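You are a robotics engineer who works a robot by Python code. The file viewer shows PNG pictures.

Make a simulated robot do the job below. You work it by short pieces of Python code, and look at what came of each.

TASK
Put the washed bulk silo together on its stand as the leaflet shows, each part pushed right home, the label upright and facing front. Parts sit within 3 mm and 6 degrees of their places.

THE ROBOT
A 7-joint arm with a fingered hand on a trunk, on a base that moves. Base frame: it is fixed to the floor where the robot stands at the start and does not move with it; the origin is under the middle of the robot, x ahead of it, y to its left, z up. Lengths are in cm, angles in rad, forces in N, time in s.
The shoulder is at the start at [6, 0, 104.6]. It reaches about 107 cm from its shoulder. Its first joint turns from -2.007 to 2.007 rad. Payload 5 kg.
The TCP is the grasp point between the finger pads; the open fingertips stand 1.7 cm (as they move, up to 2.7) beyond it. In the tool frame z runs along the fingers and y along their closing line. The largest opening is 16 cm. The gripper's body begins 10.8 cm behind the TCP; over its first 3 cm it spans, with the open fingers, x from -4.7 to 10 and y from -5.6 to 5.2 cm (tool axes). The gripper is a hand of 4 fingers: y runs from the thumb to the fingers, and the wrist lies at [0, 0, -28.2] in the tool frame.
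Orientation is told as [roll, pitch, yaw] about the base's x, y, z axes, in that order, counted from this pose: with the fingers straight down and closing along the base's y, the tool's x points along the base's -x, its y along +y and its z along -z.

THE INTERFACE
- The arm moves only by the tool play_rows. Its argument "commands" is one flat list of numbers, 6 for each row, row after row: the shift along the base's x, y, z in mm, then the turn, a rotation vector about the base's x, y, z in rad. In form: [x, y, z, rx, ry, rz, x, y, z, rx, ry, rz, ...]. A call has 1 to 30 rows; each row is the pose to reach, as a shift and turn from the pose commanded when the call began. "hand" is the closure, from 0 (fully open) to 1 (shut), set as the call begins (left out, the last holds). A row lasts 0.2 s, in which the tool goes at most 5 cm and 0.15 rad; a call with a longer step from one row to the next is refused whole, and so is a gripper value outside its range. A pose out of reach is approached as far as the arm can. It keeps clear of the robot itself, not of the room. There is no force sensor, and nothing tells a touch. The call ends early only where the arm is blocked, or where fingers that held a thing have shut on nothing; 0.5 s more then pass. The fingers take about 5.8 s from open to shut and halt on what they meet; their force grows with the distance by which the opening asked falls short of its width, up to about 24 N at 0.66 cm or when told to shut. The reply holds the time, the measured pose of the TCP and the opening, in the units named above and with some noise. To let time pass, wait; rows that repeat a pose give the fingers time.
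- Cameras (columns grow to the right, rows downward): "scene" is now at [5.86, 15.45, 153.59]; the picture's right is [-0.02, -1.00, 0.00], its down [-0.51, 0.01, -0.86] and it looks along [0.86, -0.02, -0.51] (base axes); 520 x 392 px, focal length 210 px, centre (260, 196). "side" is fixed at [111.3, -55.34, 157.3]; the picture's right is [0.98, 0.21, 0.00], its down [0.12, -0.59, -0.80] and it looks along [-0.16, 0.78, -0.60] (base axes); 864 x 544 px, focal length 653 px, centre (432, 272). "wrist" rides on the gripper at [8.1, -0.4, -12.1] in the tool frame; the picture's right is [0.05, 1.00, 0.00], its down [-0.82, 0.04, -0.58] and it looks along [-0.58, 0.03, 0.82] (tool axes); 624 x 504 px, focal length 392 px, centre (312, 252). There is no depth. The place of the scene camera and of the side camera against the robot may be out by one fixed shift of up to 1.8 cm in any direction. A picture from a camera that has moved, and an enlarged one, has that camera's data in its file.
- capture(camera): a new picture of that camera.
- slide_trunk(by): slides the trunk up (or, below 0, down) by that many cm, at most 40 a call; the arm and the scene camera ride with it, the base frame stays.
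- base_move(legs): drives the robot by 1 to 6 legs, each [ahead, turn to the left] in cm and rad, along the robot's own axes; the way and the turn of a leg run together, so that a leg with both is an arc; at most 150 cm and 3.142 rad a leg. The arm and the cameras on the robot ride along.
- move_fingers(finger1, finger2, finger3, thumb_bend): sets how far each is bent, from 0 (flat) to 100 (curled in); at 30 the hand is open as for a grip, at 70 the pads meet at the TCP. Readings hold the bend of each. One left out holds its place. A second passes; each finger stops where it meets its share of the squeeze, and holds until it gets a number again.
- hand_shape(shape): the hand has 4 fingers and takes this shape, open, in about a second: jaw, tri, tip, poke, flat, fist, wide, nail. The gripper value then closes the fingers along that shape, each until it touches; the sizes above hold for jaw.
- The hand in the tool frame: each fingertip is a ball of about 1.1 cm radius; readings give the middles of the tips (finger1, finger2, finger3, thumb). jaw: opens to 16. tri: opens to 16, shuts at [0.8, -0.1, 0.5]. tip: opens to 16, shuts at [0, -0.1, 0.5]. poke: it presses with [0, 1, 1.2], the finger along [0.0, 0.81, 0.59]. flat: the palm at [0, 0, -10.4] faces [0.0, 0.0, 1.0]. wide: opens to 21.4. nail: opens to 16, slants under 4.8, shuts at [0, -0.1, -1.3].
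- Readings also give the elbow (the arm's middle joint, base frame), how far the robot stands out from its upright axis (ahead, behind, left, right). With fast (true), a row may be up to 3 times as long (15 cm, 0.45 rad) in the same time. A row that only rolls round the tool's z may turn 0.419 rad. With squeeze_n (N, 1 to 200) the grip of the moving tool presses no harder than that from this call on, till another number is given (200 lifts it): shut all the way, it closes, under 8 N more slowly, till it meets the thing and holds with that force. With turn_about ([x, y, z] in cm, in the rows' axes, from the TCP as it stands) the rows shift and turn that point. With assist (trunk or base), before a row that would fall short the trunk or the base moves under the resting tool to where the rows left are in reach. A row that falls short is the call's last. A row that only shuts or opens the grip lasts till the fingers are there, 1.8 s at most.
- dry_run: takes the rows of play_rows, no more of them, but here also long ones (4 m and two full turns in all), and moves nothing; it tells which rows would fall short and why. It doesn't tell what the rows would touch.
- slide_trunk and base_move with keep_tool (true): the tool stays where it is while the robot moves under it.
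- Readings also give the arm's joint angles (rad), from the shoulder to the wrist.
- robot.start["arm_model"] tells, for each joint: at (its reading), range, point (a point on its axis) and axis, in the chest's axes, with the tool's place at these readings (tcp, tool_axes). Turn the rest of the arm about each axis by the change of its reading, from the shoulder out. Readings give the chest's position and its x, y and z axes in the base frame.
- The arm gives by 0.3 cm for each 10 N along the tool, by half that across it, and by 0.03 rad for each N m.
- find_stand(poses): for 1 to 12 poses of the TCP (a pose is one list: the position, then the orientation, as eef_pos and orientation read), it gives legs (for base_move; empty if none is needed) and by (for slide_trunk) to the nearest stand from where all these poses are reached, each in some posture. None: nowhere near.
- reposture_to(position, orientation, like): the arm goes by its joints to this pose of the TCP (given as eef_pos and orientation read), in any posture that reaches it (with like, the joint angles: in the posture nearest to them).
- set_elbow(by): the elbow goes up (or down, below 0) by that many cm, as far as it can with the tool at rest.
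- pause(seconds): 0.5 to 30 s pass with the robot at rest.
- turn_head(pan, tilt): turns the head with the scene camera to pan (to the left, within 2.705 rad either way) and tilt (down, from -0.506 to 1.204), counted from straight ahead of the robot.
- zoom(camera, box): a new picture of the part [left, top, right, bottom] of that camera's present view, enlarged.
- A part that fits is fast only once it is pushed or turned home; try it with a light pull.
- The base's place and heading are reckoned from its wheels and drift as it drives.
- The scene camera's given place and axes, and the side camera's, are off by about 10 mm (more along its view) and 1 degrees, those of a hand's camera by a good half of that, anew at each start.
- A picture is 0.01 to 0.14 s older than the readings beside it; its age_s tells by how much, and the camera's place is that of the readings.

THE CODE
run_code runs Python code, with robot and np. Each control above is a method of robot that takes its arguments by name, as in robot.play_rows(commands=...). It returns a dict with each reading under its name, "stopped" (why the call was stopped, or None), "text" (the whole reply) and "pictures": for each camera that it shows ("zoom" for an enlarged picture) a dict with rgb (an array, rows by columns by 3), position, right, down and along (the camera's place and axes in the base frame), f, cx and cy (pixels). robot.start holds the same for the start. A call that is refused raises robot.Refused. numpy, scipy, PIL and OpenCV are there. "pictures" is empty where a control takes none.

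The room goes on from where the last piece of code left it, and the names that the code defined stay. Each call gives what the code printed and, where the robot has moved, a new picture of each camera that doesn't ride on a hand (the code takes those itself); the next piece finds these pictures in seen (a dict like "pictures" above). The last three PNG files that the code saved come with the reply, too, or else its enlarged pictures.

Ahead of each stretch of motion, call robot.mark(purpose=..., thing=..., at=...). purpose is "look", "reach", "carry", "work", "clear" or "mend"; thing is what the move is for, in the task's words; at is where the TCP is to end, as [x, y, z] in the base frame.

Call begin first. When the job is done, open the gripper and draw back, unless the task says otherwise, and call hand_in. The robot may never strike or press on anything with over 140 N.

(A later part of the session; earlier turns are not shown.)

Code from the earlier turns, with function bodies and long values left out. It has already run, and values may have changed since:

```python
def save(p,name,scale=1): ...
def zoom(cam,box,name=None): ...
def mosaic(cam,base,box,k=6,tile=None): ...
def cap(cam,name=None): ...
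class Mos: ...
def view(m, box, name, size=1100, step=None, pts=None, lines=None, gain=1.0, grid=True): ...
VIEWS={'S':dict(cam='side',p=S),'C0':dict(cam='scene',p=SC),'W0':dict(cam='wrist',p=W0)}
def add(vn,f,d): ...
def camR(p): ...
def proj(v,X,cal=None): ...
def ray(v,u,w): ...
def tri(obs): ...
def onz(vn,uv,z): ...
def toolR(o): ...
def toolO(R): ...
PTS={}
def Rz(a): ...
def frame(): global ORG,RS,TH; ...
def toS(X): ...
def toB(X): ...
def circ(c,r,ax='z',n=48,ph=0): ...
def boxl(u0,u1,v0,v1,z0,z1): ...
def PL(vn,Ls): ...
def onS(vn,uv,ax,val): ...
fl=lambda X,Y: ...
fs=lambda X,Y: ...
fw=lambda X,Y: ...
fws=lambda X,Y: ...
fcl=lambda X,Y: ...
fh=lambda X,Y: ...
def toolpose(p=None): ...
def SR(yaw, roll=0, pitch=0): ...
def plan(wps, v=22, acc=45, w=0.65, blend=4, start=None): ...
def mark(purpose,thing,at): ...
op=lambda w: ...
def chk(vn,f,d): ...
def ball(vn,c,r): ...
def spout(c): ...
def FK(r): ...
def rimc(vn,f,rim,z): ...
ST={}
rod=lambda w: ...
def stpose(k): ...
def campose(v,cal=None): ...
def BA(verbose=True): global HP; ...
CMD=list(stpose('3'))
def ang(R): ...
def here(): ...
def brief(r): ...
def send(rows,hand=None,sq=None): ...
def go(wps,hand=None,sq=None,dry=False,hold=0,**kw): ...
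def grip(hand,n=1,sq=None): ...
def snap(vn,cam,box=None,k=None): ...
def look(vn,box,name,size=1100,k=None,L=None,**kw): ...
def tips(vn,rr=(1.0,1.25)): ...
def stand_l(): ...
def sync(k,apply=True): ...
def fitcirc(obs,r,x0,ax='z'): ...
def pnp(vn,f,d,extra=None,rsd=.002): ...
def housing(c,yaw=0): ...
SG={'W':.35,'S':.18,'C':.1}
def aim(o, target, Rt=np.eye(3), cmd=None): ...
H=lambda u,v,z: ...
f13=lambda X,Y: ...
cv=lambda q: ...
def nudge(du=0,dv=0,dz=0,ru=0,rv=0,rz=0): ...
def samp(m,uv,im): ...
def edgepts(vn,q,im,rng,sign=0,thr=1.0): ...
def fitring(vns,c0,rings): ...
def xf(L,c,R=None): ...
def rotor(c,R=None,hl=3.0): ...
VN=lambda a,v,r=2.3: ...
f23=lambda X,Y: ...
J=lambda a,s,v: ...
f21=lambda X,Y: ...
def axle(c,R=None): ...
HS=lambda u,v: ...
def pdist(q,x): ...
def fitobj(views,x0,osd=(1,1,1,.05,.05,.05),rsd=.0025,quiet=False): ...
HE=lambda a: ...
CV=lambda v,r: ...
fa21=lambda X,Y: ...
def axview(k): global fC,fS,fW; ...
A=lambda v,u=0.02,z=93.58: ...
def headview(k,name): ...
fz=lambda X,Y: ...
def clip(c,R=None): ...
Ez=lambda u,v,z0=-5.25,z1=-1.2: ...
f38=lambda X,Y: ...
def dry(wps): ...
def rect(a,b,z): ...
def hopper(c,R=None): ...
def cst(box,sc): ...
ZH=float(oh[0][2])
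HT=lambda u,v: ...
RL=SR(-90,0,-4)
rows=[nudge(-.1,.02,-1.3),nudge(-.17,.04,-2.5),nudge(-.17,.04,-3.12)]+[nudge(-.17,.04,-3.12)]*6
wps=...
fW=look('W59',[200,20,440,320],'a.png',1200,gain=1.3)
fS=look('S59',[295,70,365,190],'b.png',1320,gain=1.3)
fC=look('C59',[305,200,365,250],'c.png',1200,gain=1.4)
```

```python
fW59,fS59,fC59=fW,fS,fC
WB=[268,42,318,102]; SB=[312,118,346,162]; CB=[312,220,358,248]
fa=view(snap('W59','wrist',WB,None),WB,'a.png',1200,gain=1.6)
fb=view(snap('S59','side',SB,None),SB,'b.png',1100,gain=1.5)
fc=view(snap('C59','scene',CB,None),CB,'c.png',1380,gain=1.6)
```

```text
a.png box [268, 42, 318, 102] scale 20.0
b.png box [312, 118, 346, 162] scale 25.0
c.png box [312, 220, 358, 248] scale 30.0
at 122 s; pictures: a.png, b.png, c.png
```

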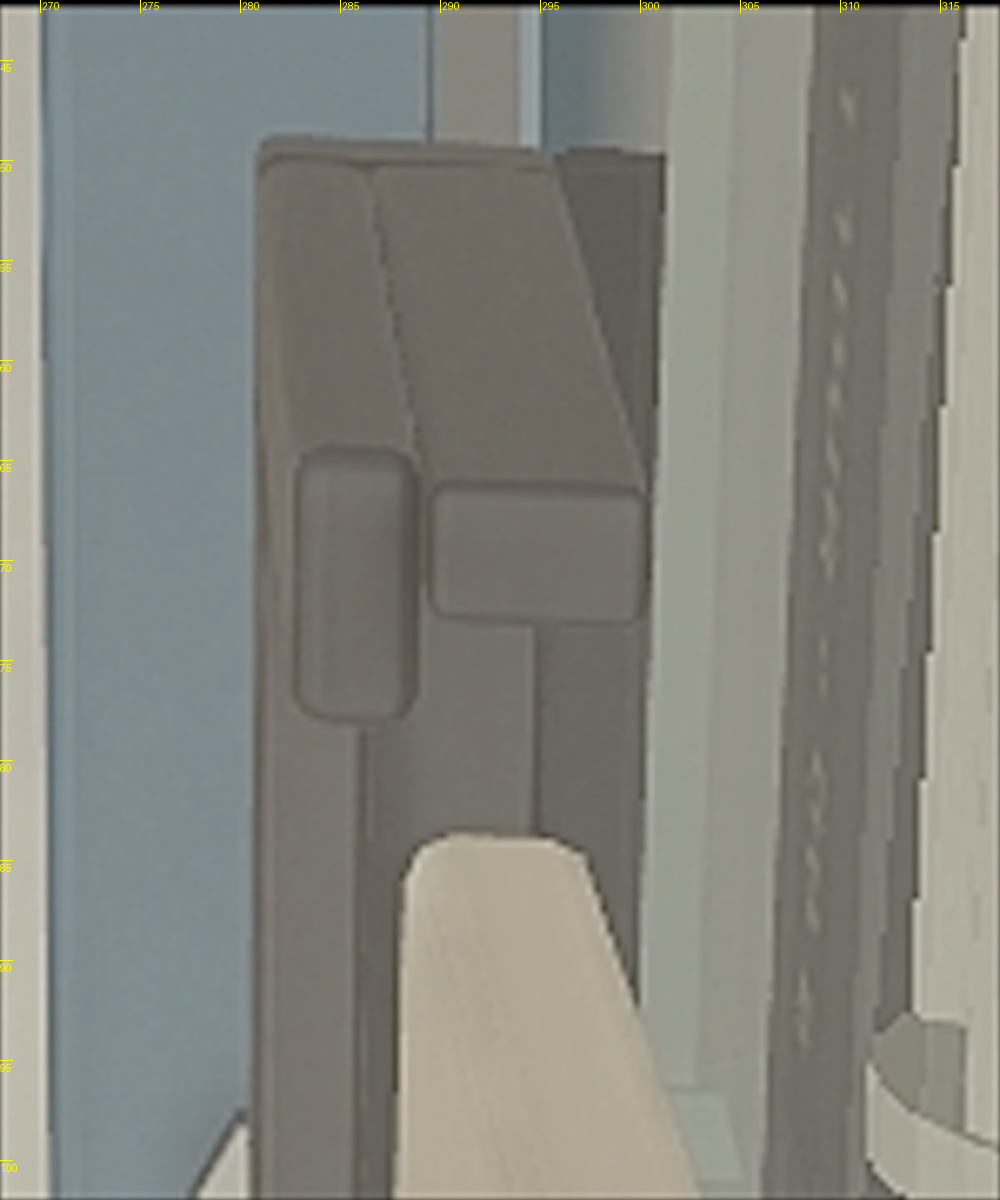

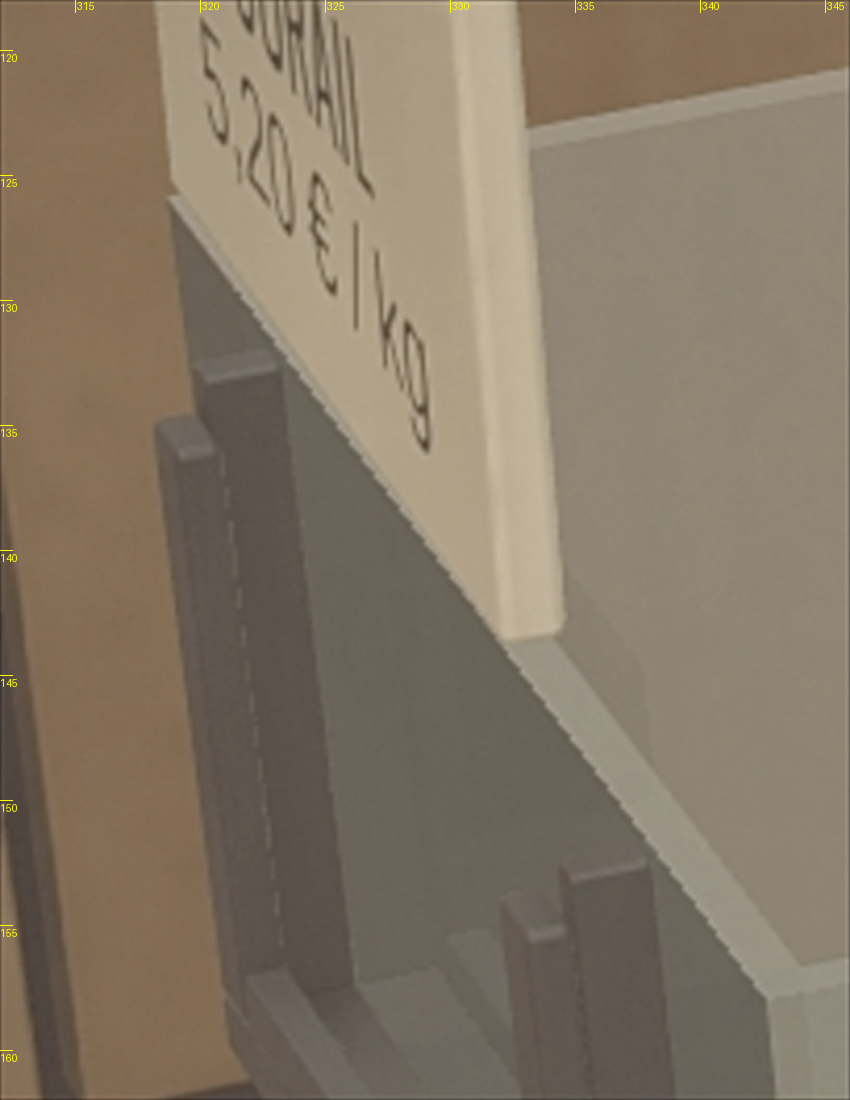

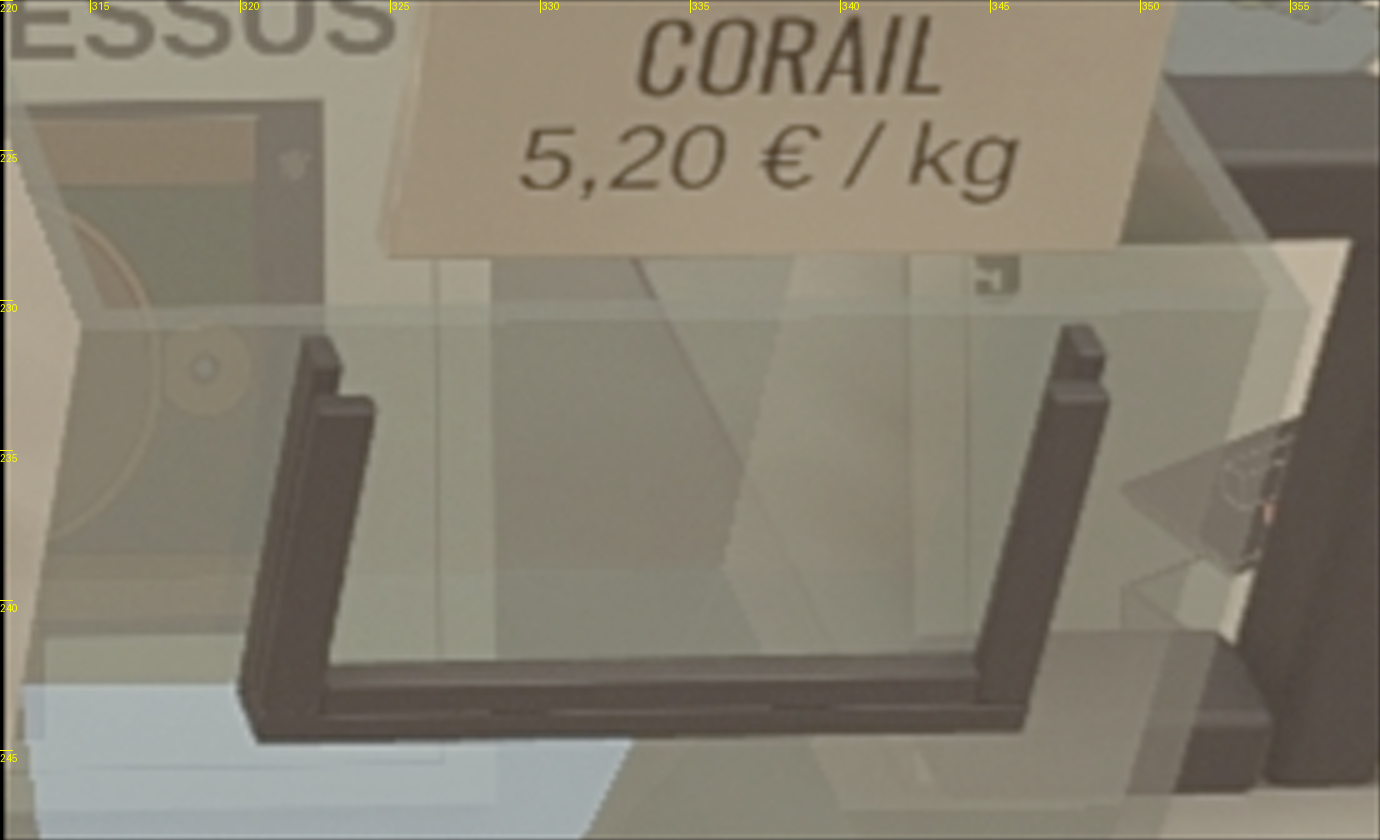

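```python
from scipy.optimize import least_squares
HD0=dict(ub=5.49,vi=3.57,vo=3.87,zb=-.15,zl=-.45,ul=5.74,vl=3.27,w=3.5,h=6.2,t=.18,ou=0.,ov=0.,oz=0.)
HDs=dict(ub=.05,vi=.1,vo=.1,zb=.3,zl=.3,ul=.05,vl=.1,w=.03,h=.1,t=.03,ou=.05,ov=.05,oz=.05)
def hpt(n,D):
    # ('bar',side,front?,inner?) ('lip',...) ('top',u,v)
    o=np.array([D['ou'],D['ov'],ZH+D['oz']])
    if n[0]=='bar': return o+[-D['ub'] if n[2] else -5,n[1]*(D['vi'] if n[3] else D['vo']),D['zb']]
    if n[0]=='lip': return o+[-D['ul'] if n[2] else -D['ub'],n[1]*(D['vl'] if n[3] else D['vo']),D['zl']]
    if n[0]=='top': return o+[5*n[1],6*n[2],0]
    if n[0]=='pt': return toS(PTS[n[1]])
def labfit(obs,x0,free=True):
    vns=sorted({o[0] for o in obs if o[0][0]!='S'}); ks=list(HD0)
    vs=[ST[v[1:]] if v[0]=='W' else VIEWS[v] for v in vns]
    pr=[np.zeros(6) if v[0]=='W' else VIEWS['C5']['d'].copy() for v in vns]
    def res(x,rep=False):
        D=dict(zip(ks,x[6:6+len(ks)])); r=[(D[k]-HD0[k])/(HDs[k]*(1 if free else .01)) for k in ks]; Ro=rod(x[3:6])
        for i,v in enumerate(vs):
            v['d']=x[6+len(ks)+6*i:12+len(ks)+6*i].copy(); r+=list((v['d']-pr[i])/([.15]*3+[.003]*3))
        for vn,f,d in obs:
            X=[x[:3]+Ro@[n[1]*D['t'],n[2]*D['w'],n[3]*D['h']] if n[0]=='L' else hpt(n,D) for n in d]
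            e=(proj(VIEWS[vn],toB(np.array(X)))-np.array([f(*q) for q in d.values()])).ravel()
            r+=list(e/SG[vn[0]])
            if rep: print(vn,e.round(1).tolist())
        return np.array(r)
    s=least_squares(res,np.concatenate([x0,np.zeros(3),list(HD0.values())]+pr),x_scale='jac',loss='soft_l1',f_scale=2); res(s.x,True)
    sd=np.sqrt(np.diag(np.linalg.pinv(s.jac.T@s.jac))); D=dict(zip(ks,s.x[6:6+len(ks)]))
    if free: print({k:round(float(v),3) for k,v in D.items()})
    print('label bottom centre',s.x[:3].round(3),'rot',np.degrees(s.x[3:6]).round(2),'sd',sd[:3].round(3),np.degrees(sd[3:6]).round(2))
    print('slot centre',round(D['ou']-(5+D['ub'])/2,3),round(D['ov'],3),'rim z',round(ZH+D['oz'],3))
    return (s.x[:3],rod(s.x[3:6])),D
L=lambda u,v,z:('L',u,v,z)
SST={('top',-1,1):(168,200),('top',-1,-1):(767,998),('bar',1,1,0):(192,358),('bar',1,1,1):(205,381),('bar',1,0,1):(282,368),('bar',-1,1,0):(575,880),('bar',-1,0,0):(653,866),('lip',1,1,0):(153,424),('lip',1,1,1):(180,459),('lip',-1,1,1):(498,902),('lip',-1,1,0):(527,940)}
CSTL={('top',-1,1):(80,330),('top',-1,-1):(1310,308),('bar',1,0,0):(301,335),('bar',1,1,1):(342,367),('bar',-1,0,1):(1062,324),('bar',-1,1,0):(1106,355),('lip',1,1,0):(319,412),('lip',1,1,1):(377,411),('lip',-1,1,0):(1110,400),('lip',-1,1,1):(1053,400)}
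WTOP={L(-1,1,1):(410,451),L(1,1,1):(458,453),L(-1,-1,1):(376,1133),L(1,-1,1):(411,1135)}
obs=[('W59',fW59,{**WTOP,('pt','bFR'):(283,365)} if 'bFR' in PTS else WTOP),
 ('W59',fa,{L(-1,1,0):(403,830),L(1,1,0):(580,837),('bar',1,1,0):(428,480),('bar',1,0,0):(648,488),('bar',1,1,1):(427,621),('bar',1,0,1):(645,627),('lip',1,1,0):(294,445),('lip',1,0,0):(420,450),('lip',1,1,1):(293,721),('lip',1,0,1):(416,726)}),
 ('S59',fS59,{L(-1,1,1):(223,173),L(1,1,1):(248,169),L(-1,-1,1):(374,360),L(1,-1,1):(400,355)}),
 ('S59',fb,{**SST,L(-1,1,0):(173,187),L(-1,-1,0):(503,645),L(1,-1,0):(565,634)}),
 ('C59',fC59,{L(-1,1,1):(461,207),L(1,1,1):(455,192),('top',1,1):(43,230)}),
 ('C59',fc,{**CSTL,L(-1,1,0):(388,259),L(-1,-1,0):(1118,250)})]
ol,D=labfit(obs,[-5.3,0,115.5]); sync('59',False)
```

```text
W59 [0.3, -0.3, 0.3, -0.5, -0.1, 0.6, 0.1, -0.3, 7.1, -3.3]
W59 [0.0, 0.5, -0.4, 0.5, 0.0, 0.0, -0.2, 0.1, -0.1, -0.2, -0.3, -0.0, -0.0, 0.1, 0.1, 0.2, -0.2, -0.0, -0.0, 0.0]
S59 [-0.3, -0.1, -0.1, -0.1, -0.2, 0.1, -0.0, 0.2]
S59 [-0.0, -0.1, 0.0, 0.0, 0.1, 0.2, 0.1, 0.0, 0.0, -0.0, -0.1, -0.0, 0.0, -0.1, 0.0, -0.1, 0.0, -0.0, 0.1, -0.1, 0.2, 0.0, -0.1, -0.2, 0.2, 0.1, 0.1, 0.1]
C59 [0.2, -0.0, 0.1, 0.0, 0.0, -0.0]
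C59 [-0.0, -0.0, 0.1, -0.0, -0.1, 0.0, 0.0, 0.0, -0.1, -0.1, 0.1, -0.1, -0.1, 0.1, -0.0, 0.1, 0.1, -0.0, -0.0, 0.0, -0.1, 0.0, -0.2, 0.1]
{'ub': 5.484, 'vi': 3.563, 'vo': 3.847, 'zb': -0.122, 'zl': -0.448, 'ul': 5.774, 'vl': 3.268, 'w': 3.46, 'h': 6.168, 't': 0.18, 'ou': 0.057, 'ov': 0.246, 'oz': -0.128}
label bottom centre [ -5.377   0.171 115.604] rot [ 0.4   1.44 -0.31] sd [0.023 0.081 0.041] [0.14 0.15 0.14]
slot centre -5.185 0.246 rim z 114.345
true [ -5.135   0.043 121.416] [-89.6    0.72  -4.79] cmd then [ -5.15   0.12 121.6 ] [-90.  -0.  -4.]
at 122 s; pictures: none, as the robot has not moved
```

```python
obs[0]=('W59',fW59,WTOP)
HDs.update(ou=.02,ov=.02,oz=.02)
ol,D=labfit(obs,[-5.3,0,115.5]); sync('59',False)
print(SG)
```

```text
W59 [0.0, 0.1, -0.0, -0.2, -0.1, 0.5, 0.0, -0.4]
W59 [0.2, 0.2, -0.2, 0.2, 0.0, 0.0, -0.0, 0.1, -0.0, -0.2, -0.1, -0.1, 0.1, 0.0, 0.2, 0.1, 0.0, -0.1, 0.1, -0.1]
S59 [-0.0, -0.1, 0.1, -0.0, -0.1, -0.1, 0.1, 0.0]
S59 [-0.1, -0.1, 0.0, 0.1, -0.0, 0.2, 0.0, 0.0, 0.0, -0.0, -0.1, 0.0, -0.0, -0.1, -0.0, -0.1, -0.0, 0.0, 0.1, -0.1, 0.1, 0.0, -0.1, -0.2, 0.1, 0.0, 0.0, 0.1]
C59 [0.0, -0.0, -0.1, 0.0, -0.0, -0.1]
C59 [0.0, -0.0, 0.1, 0.0, 0.0, -0.0, 0.1, -0.0, -0.1, -0.1, 0.1, -0.0, -0.0, 0.0, 0.1, 0.0, 0.1, -0.0, -0.0, 0.0, -0.1, 0.0, -0.1, 0.1]
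{'ub': 5.489, 'vi': 3.555, 'vo': 3.838, 'zb': -0.118, 'zl': -0.442, 'ul': 5.777, 'vl': 3.258, 'w': 3.482, 'h': 6.135, 't': 0.18, 'ou': -0.01, 'ov': -0.001, 'oz': -0.013}
label bottom centre [ -5.447  -0.083 115.721] rot [-0.08  1.88 -0.59] sd [0.012 0.023 0.018] [0.11 0.13 0.12]
slot centre -5.255 -0.001 rim z 114.46
true [ -5.164  -0.118 121.56 ] [-89.9   -0.11  -4.26] cmd then [ -5.15   0.12 121.6 ] [-90.  -0.  -4.]
{'W': 0.35, 'S': 0.18, 'C': 0.1}
at 122 s; pictures: none, as the robot has not moved
```

```python
HD0.update({k:float(v) for k,v in D.items()})
p,R=aim(ol,[-5.27,0,114.68]); print(p)
r=go([(p,R,1.6)])
def lk(k):
    global fa,fb,fc
    fa=view(snap('W%d'%k,'wrist',WB,None),WB,'a.png',1200,gain=1.6)
    fb=view(snap('S%d'%k,'side',SB2,None),SB2,'b.png',1400,gain=1.5)
    fc=view(snap('C%d'%k,'scene',CB2,None),CB2,'c.png',1380,gain=1.6)
SB2=[312,88,346,158]; CB2=[312,208,358,248]
lk(60)
```

```text
[ -5.16743639   0.19709109 120.56539537]
4 rows {'stopped': None, 'clock': 122.8, 'opening': 0.1, 'bend': [70.0, 70.0, 71.0, 69.0], 'fingertips': [[3.05, 0.98, 0.66], [-0.05, 0.91, 0.58], [-3.02, 0.98, 0.56], [-0.03, -1.3, 0.42]], 'joint angles': [-0.176, 0.026, -0.363, 1.51, -0.546, 1.82, -0.77], 'chest position': [30.96, 3.01, 104.68]}
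CMD [ -5.167   0.197 120.565] [-89.42   0.13  -5.88]  read [ -5.293   0.191 120.51 ] [-89.4   -0.23  -5.9 ]
a.png box [268, 42, 318, 102] scale 20.0
b.png box [312, 88, 346, 158] scale 20.0
c.png box [312, 208, 358, 248] scale 30.0
at 123 s; pictures: scene, side, a.png, b.png, c.png
```

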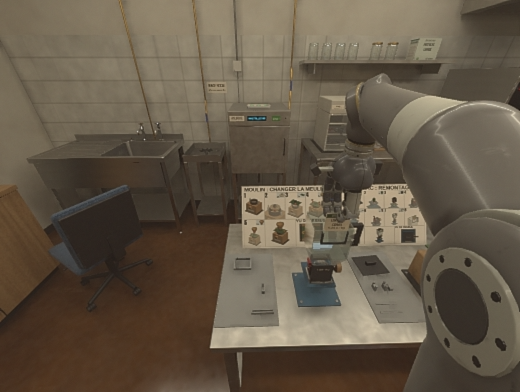

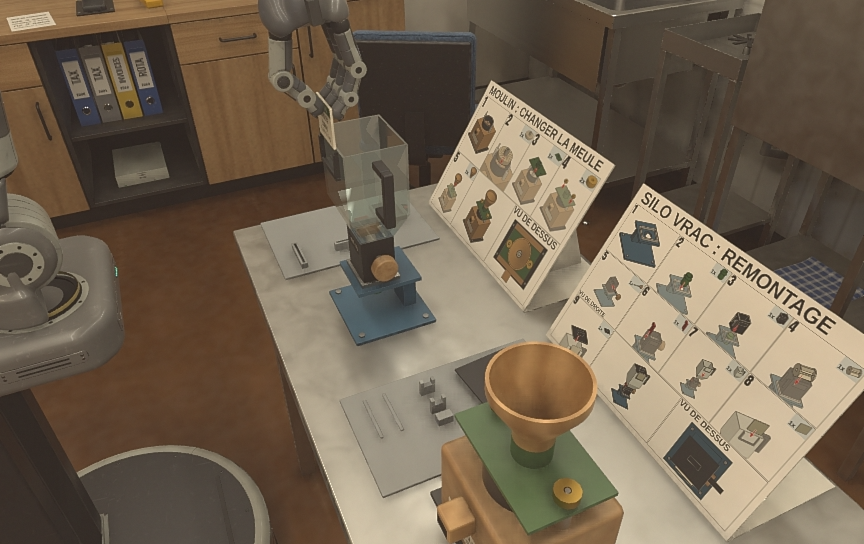

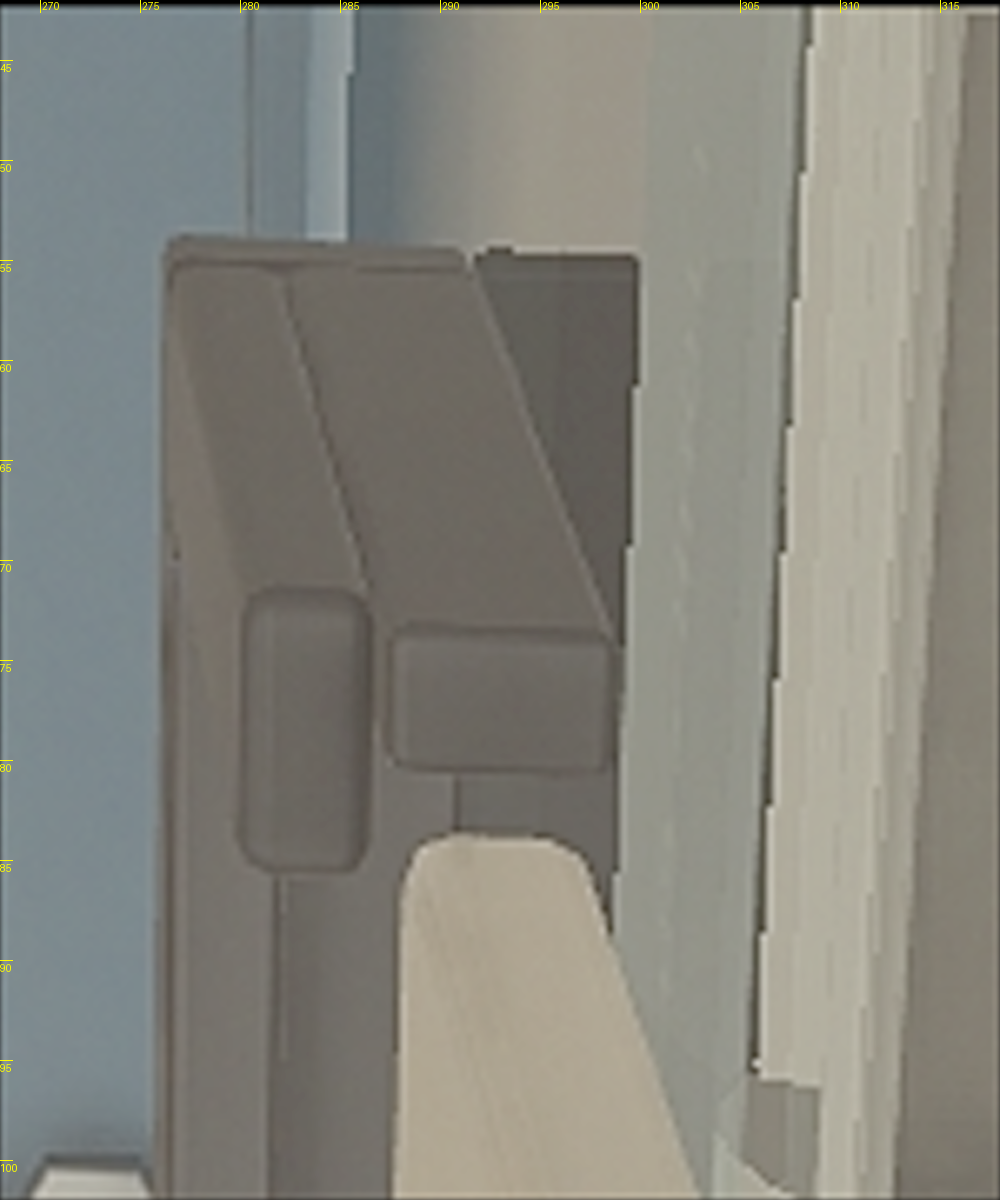

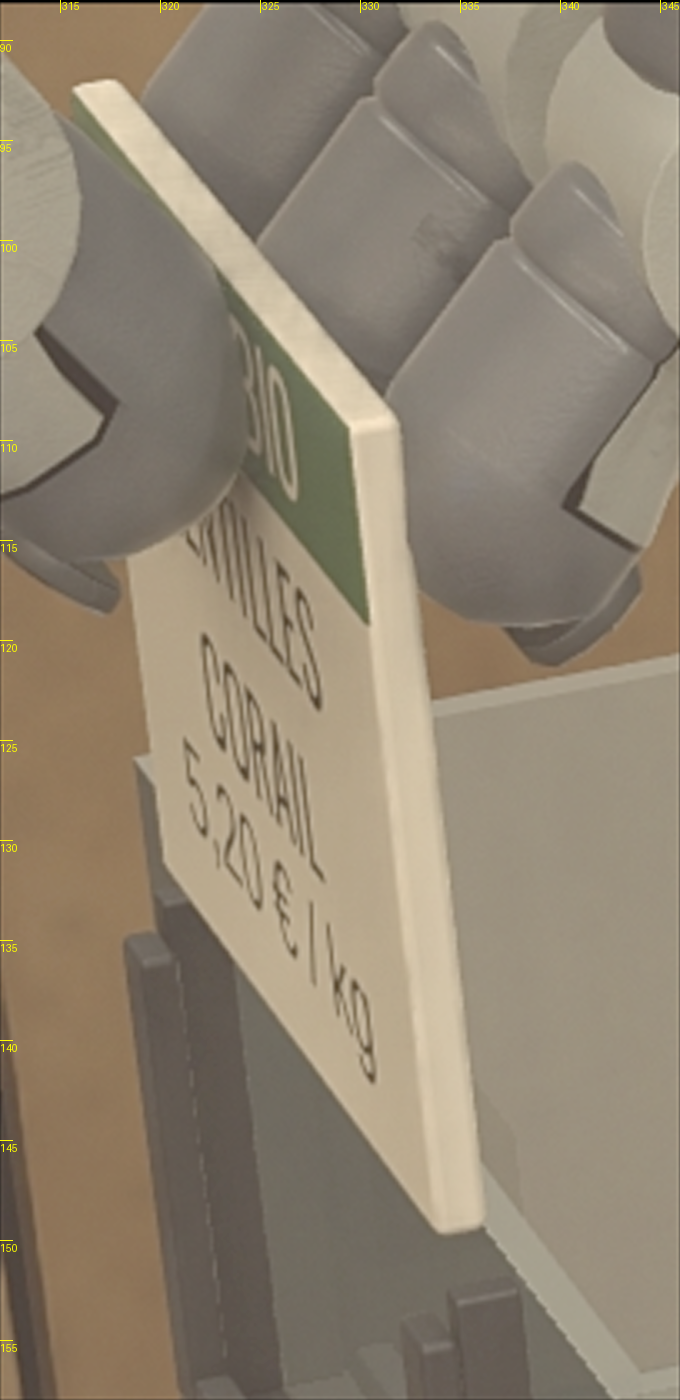

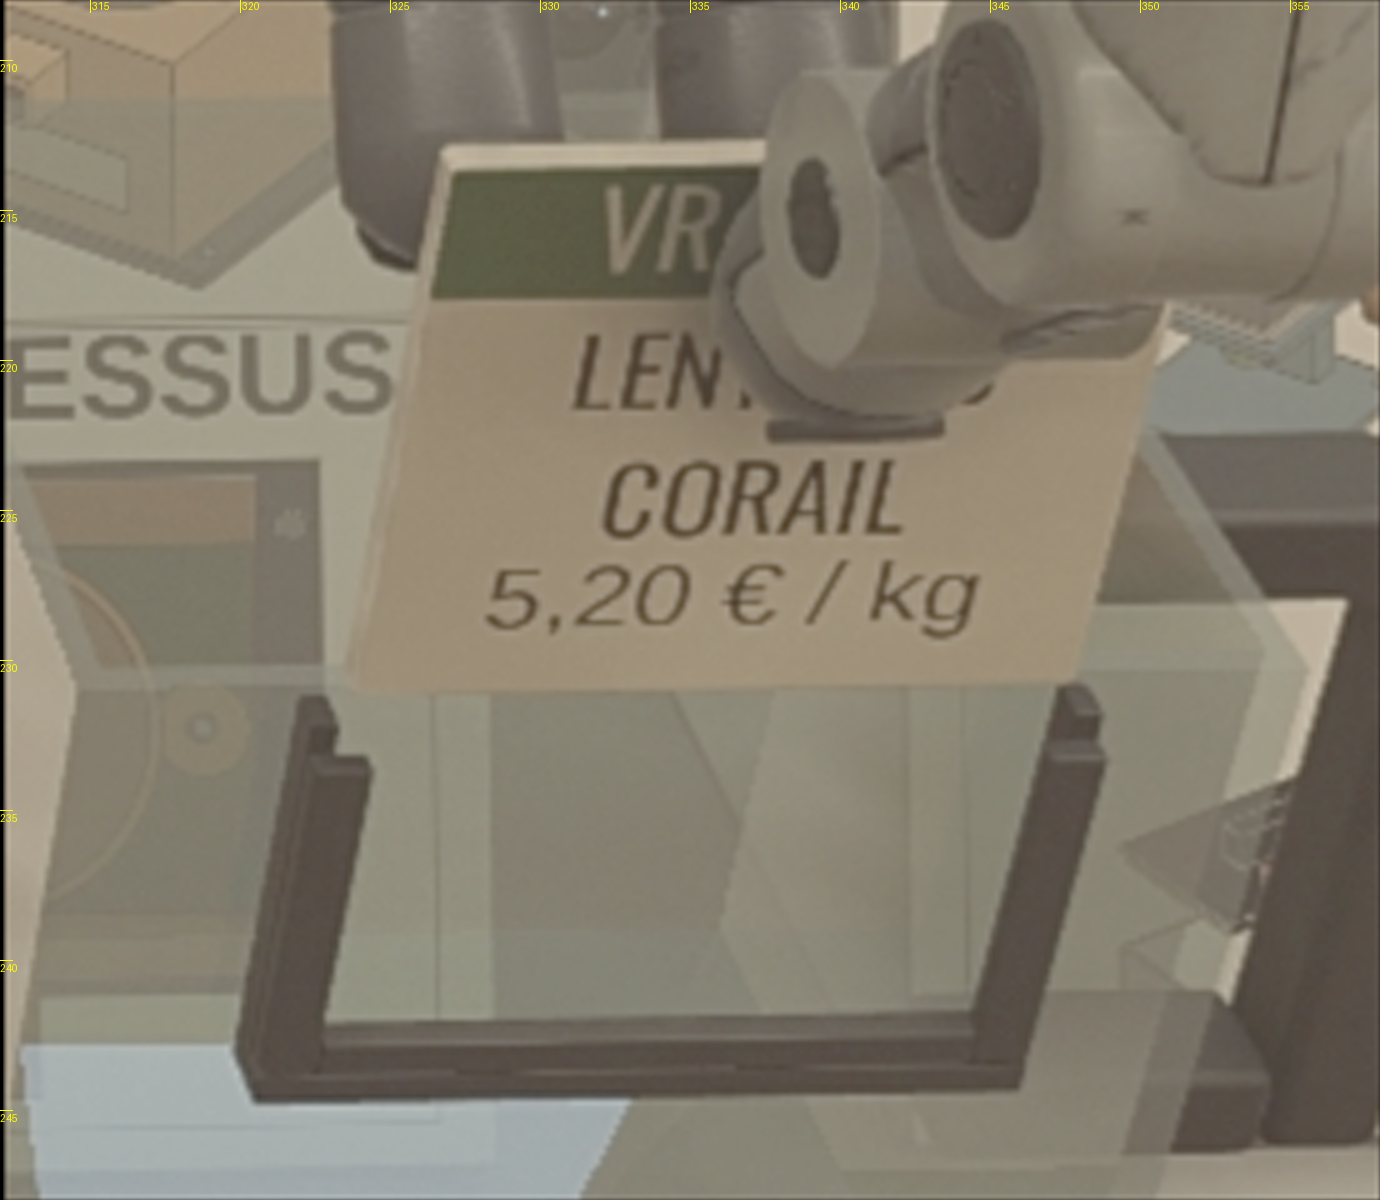

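```python
WLB={L(-1,1,0):(403,830),L(1,1,0):(580,837)}
CST4={k:(v[0]-4,v[1]+360) for k,v in CSTL.items()}
obs=[('W60',fW59,WTOP),
 ('W60',fa,{**WLB,('bar',1,1,0):(390,621),('bar',1,0,0):(617,631),('bar',1,1,1):(388,771),('bar',1,0,1):(613,777),('lip',1,1,0):(240,584),('lip',1,0,0):(374,590),('lip',1,1,1):(237,872),('lip',1,0,1):(368,877)}),
 ('S60',fb,{L(-1,1,1):(71,87),L(1,1,1):(116,79),L(-1,-1,1):(350,430),L(1,-1,1):(399,421),L(-1,1,0):(164,863),L(-1,-1,0):(438,1235),L(1,-1,0):(487,1226)}),
 ('C60',fc,{**CST4,L(-1,1,1):(451,170),L(1,1,1):(442,147),L(-1,1,0):(356,695),L(-1,-1,0):(1076,681)})]
ol,D=labfit(obs,[-5.3,0,114.7],False); sync('60',False)
```

```text
W60 [0.0, 0.1, -0.1, -0.1, -0.1, 0.4, 0.0, -0.4]
W60 [0.2, 0.2, -0.2, 0.2, -0.1, 0.1, -0.1, 0.1, -0.2, -0.3, -0.2, -0.2, 0.2, 0.1, 0.2, 0.0, 0.2, -0.2, 0.2, -0.2]
S60 [-0.1, -0.0, 0.0, -0.0, -0.0, -0.1, 0.0, -0.1, 0.0, 0.1, 0.0, 0.1, -0.0, 0.0]
C60 [0.0, -0.0, 0.1, 0.0, 0.0, -0.0, 0.1, -0.0, -0.1, -0.1, 0.1, -0.0, 0.0, 0.0, 0.1, 0.0, 0.1, -0.0, -0.0, 0.0, 0.0, -0.0, -0.1, -0.0, -0.1, 0.0, -0.1, 0.1]
label bottom centre [ -5.297   0.013 114.703] rot [-0.14  0.14 -0.08] sd [0.01 0.01 0.01] [0.11 0.13 0.11]
slot centre -5.255 -0.001 rim z 114.46
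true [ -5.191  -0.012 120.549] [-89.4   -0.15  -5.98] cmd then [ -5.167   0.197 120.565] [-89.42   0.13  -5.88]
at 123 s; pictures: none, as the robot has not moved
```

```python
r=send([nudge(.03,0,-.2),nudge(.04,0,-.42),nudge(.05,0,-.65),nudge(.05,0,-.88),nudge(.05,0,-1.1)])
lk(61)
```

```text
5 rows {'stopped': None, 'clock': 124.0, 'opening': 0.08, 'bend': [70.0, 70.0, 70.0, 69.0], 'fingertips': [[3.05, 0.98, 0.66], [-0.05, 0.91, 0.58], [-3.02, 0.98, 0.56], [-0.03, -1.3, 0.42]], 'joint angles': [-0.176, 0.024, -0.361, 1.538, -0.531, 1.784, -0.749], 'chest position': [30.96, 3.0, 104.68]}
CMD [ -5.117   0.197 119.465] [-89.42   0.13  -5.88]  read [ -5.044   0.109 119.46 ] [-89.39  -0.34  -5.91]
a.png box [268, 42, 318, 102] scale 20.0
b.png box [312, 88, 346, 158] scale 20.0
c.png box [312, 208, 358, 248] scale 30.0
at 124 s; pictures: scene, side, a.png, b.png, c.png
```

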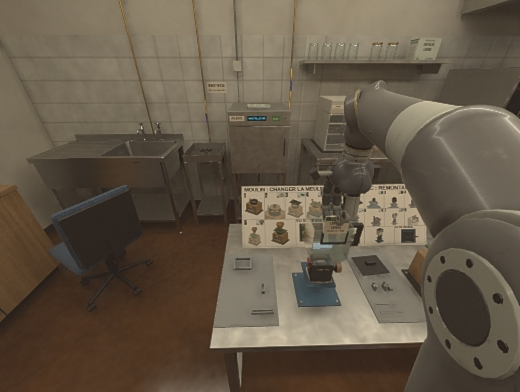

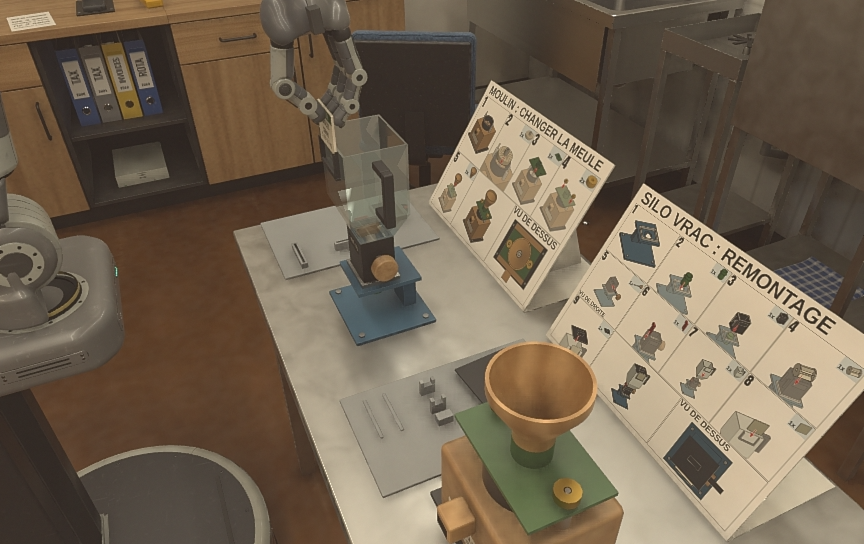

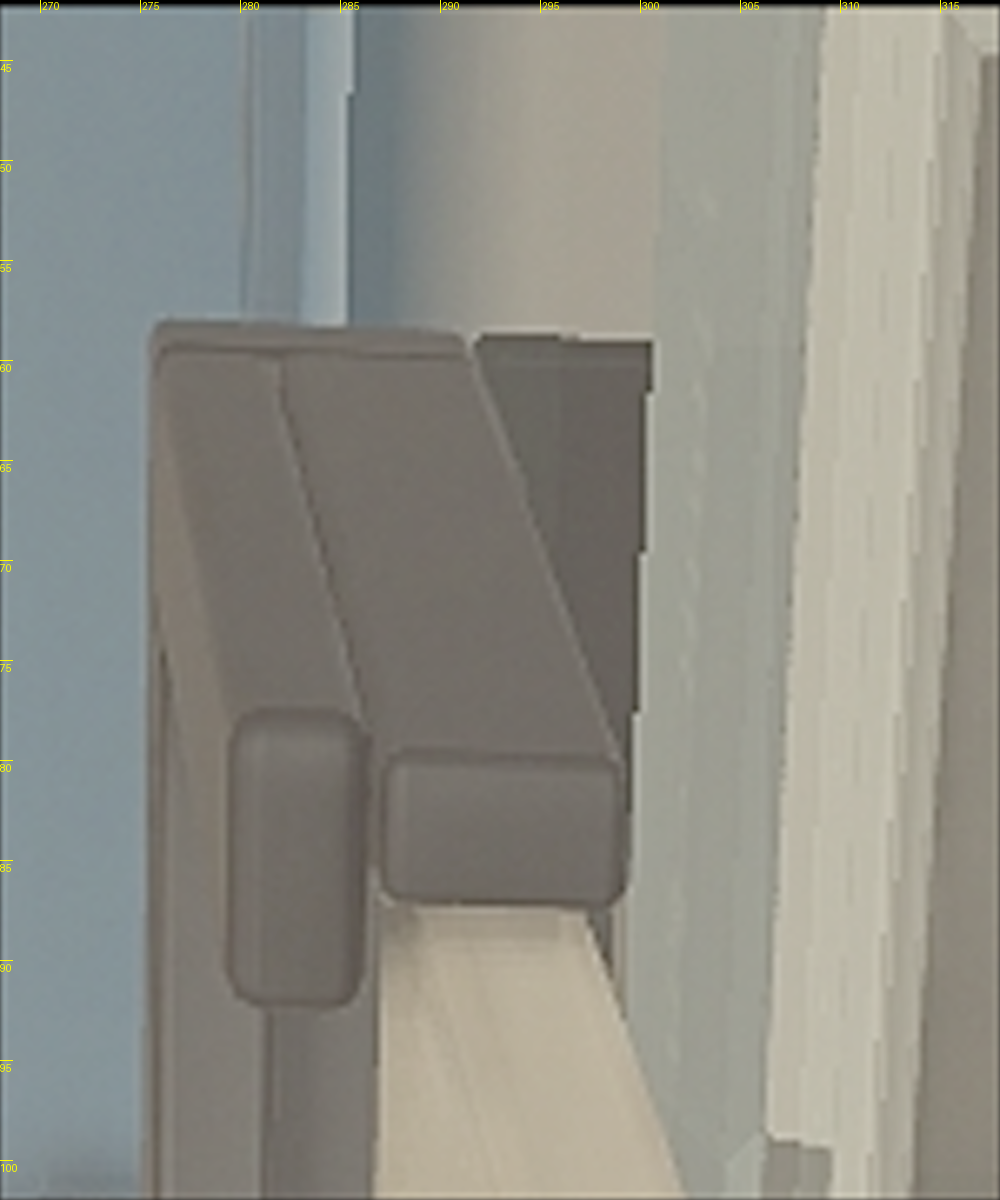

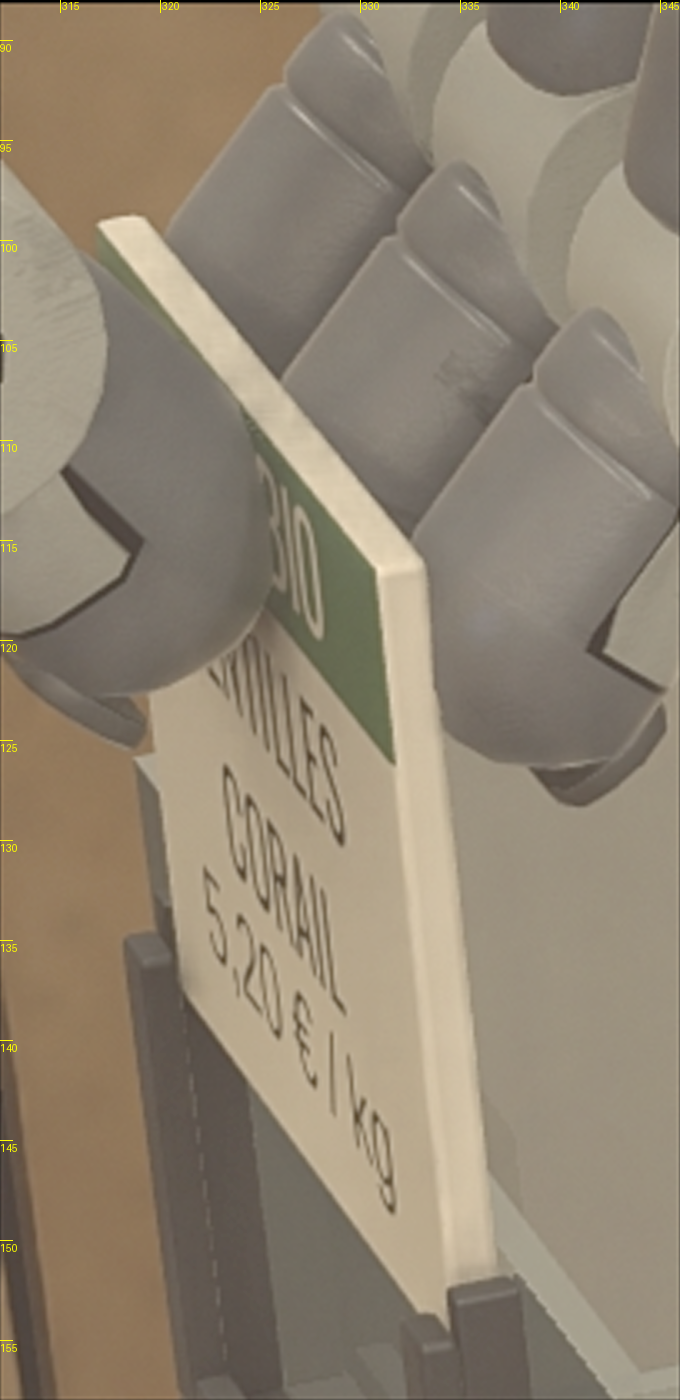

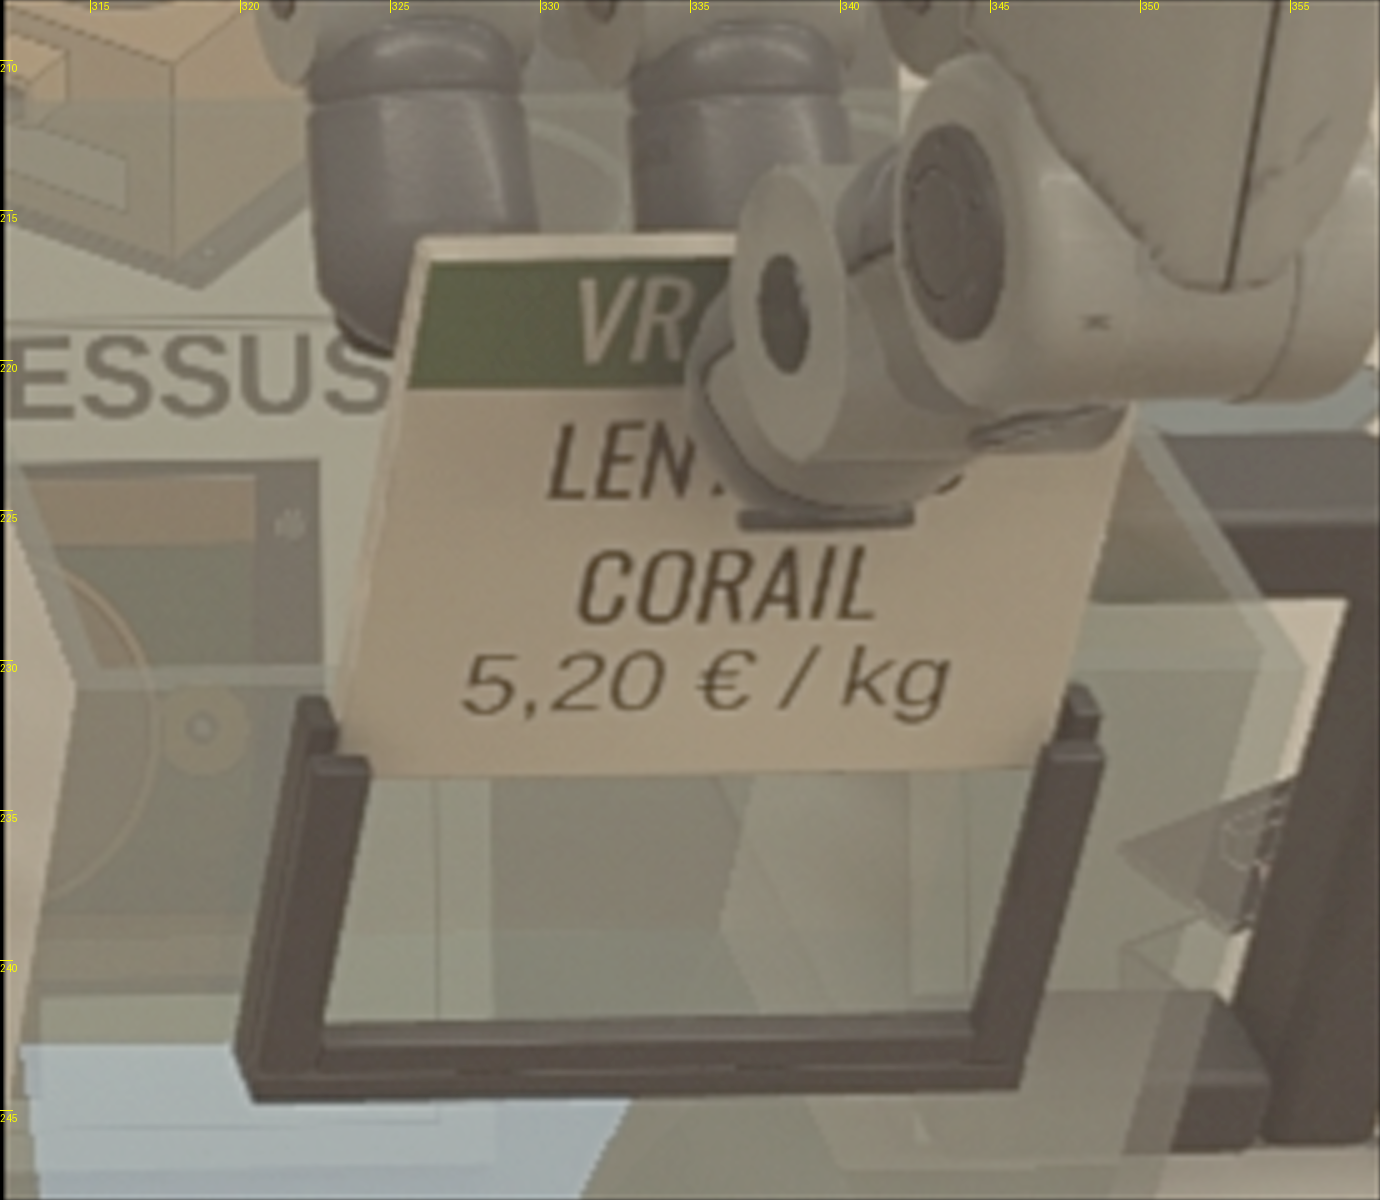

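```python
mark('work','label',toS(CMD[0])+[0,0,-3.7])
r=send([nudge(.0,0,z) for z in (-.5,-1.2,-1.9,-2.5,-3.0,-3.4,-3.7)])
SB2=[312,112,346,186]
lk(62)
```

```text
7 rows {'stopped': None, 'clock': 125.7, 'opening': 0.08, 'bend': [70.0, 71.0, 70.0, 69.0], 'fingertips': [[3.05, 0.98, 0.66], [-0.05, 0.91, 0.58], [-3.02, 0.98, 0.56], [-0.03, -1.3, 0.42]], 'joint angles': [-0.175, 0.017, -0.356, 1.635, -0.478, 1.66, -0.695], 'chest position': [30.91, 2.98, 104.7]}
CMD [ -5.117   0.197 115.765] [-89.42   0.13  -5.88]  read [ -4.976   0.134 115.92 ] [-89.39  -0.34  -6.02]
a.png box [268, 42, 318, 102] scale 20.0
b.png box [312, 112, 346, 186] scale 18.91891891891892
c.png box [312, 208, 358, 248] scale 30.0
at 126 s; pictures: scene, side, a.png, b.png, c.png
```

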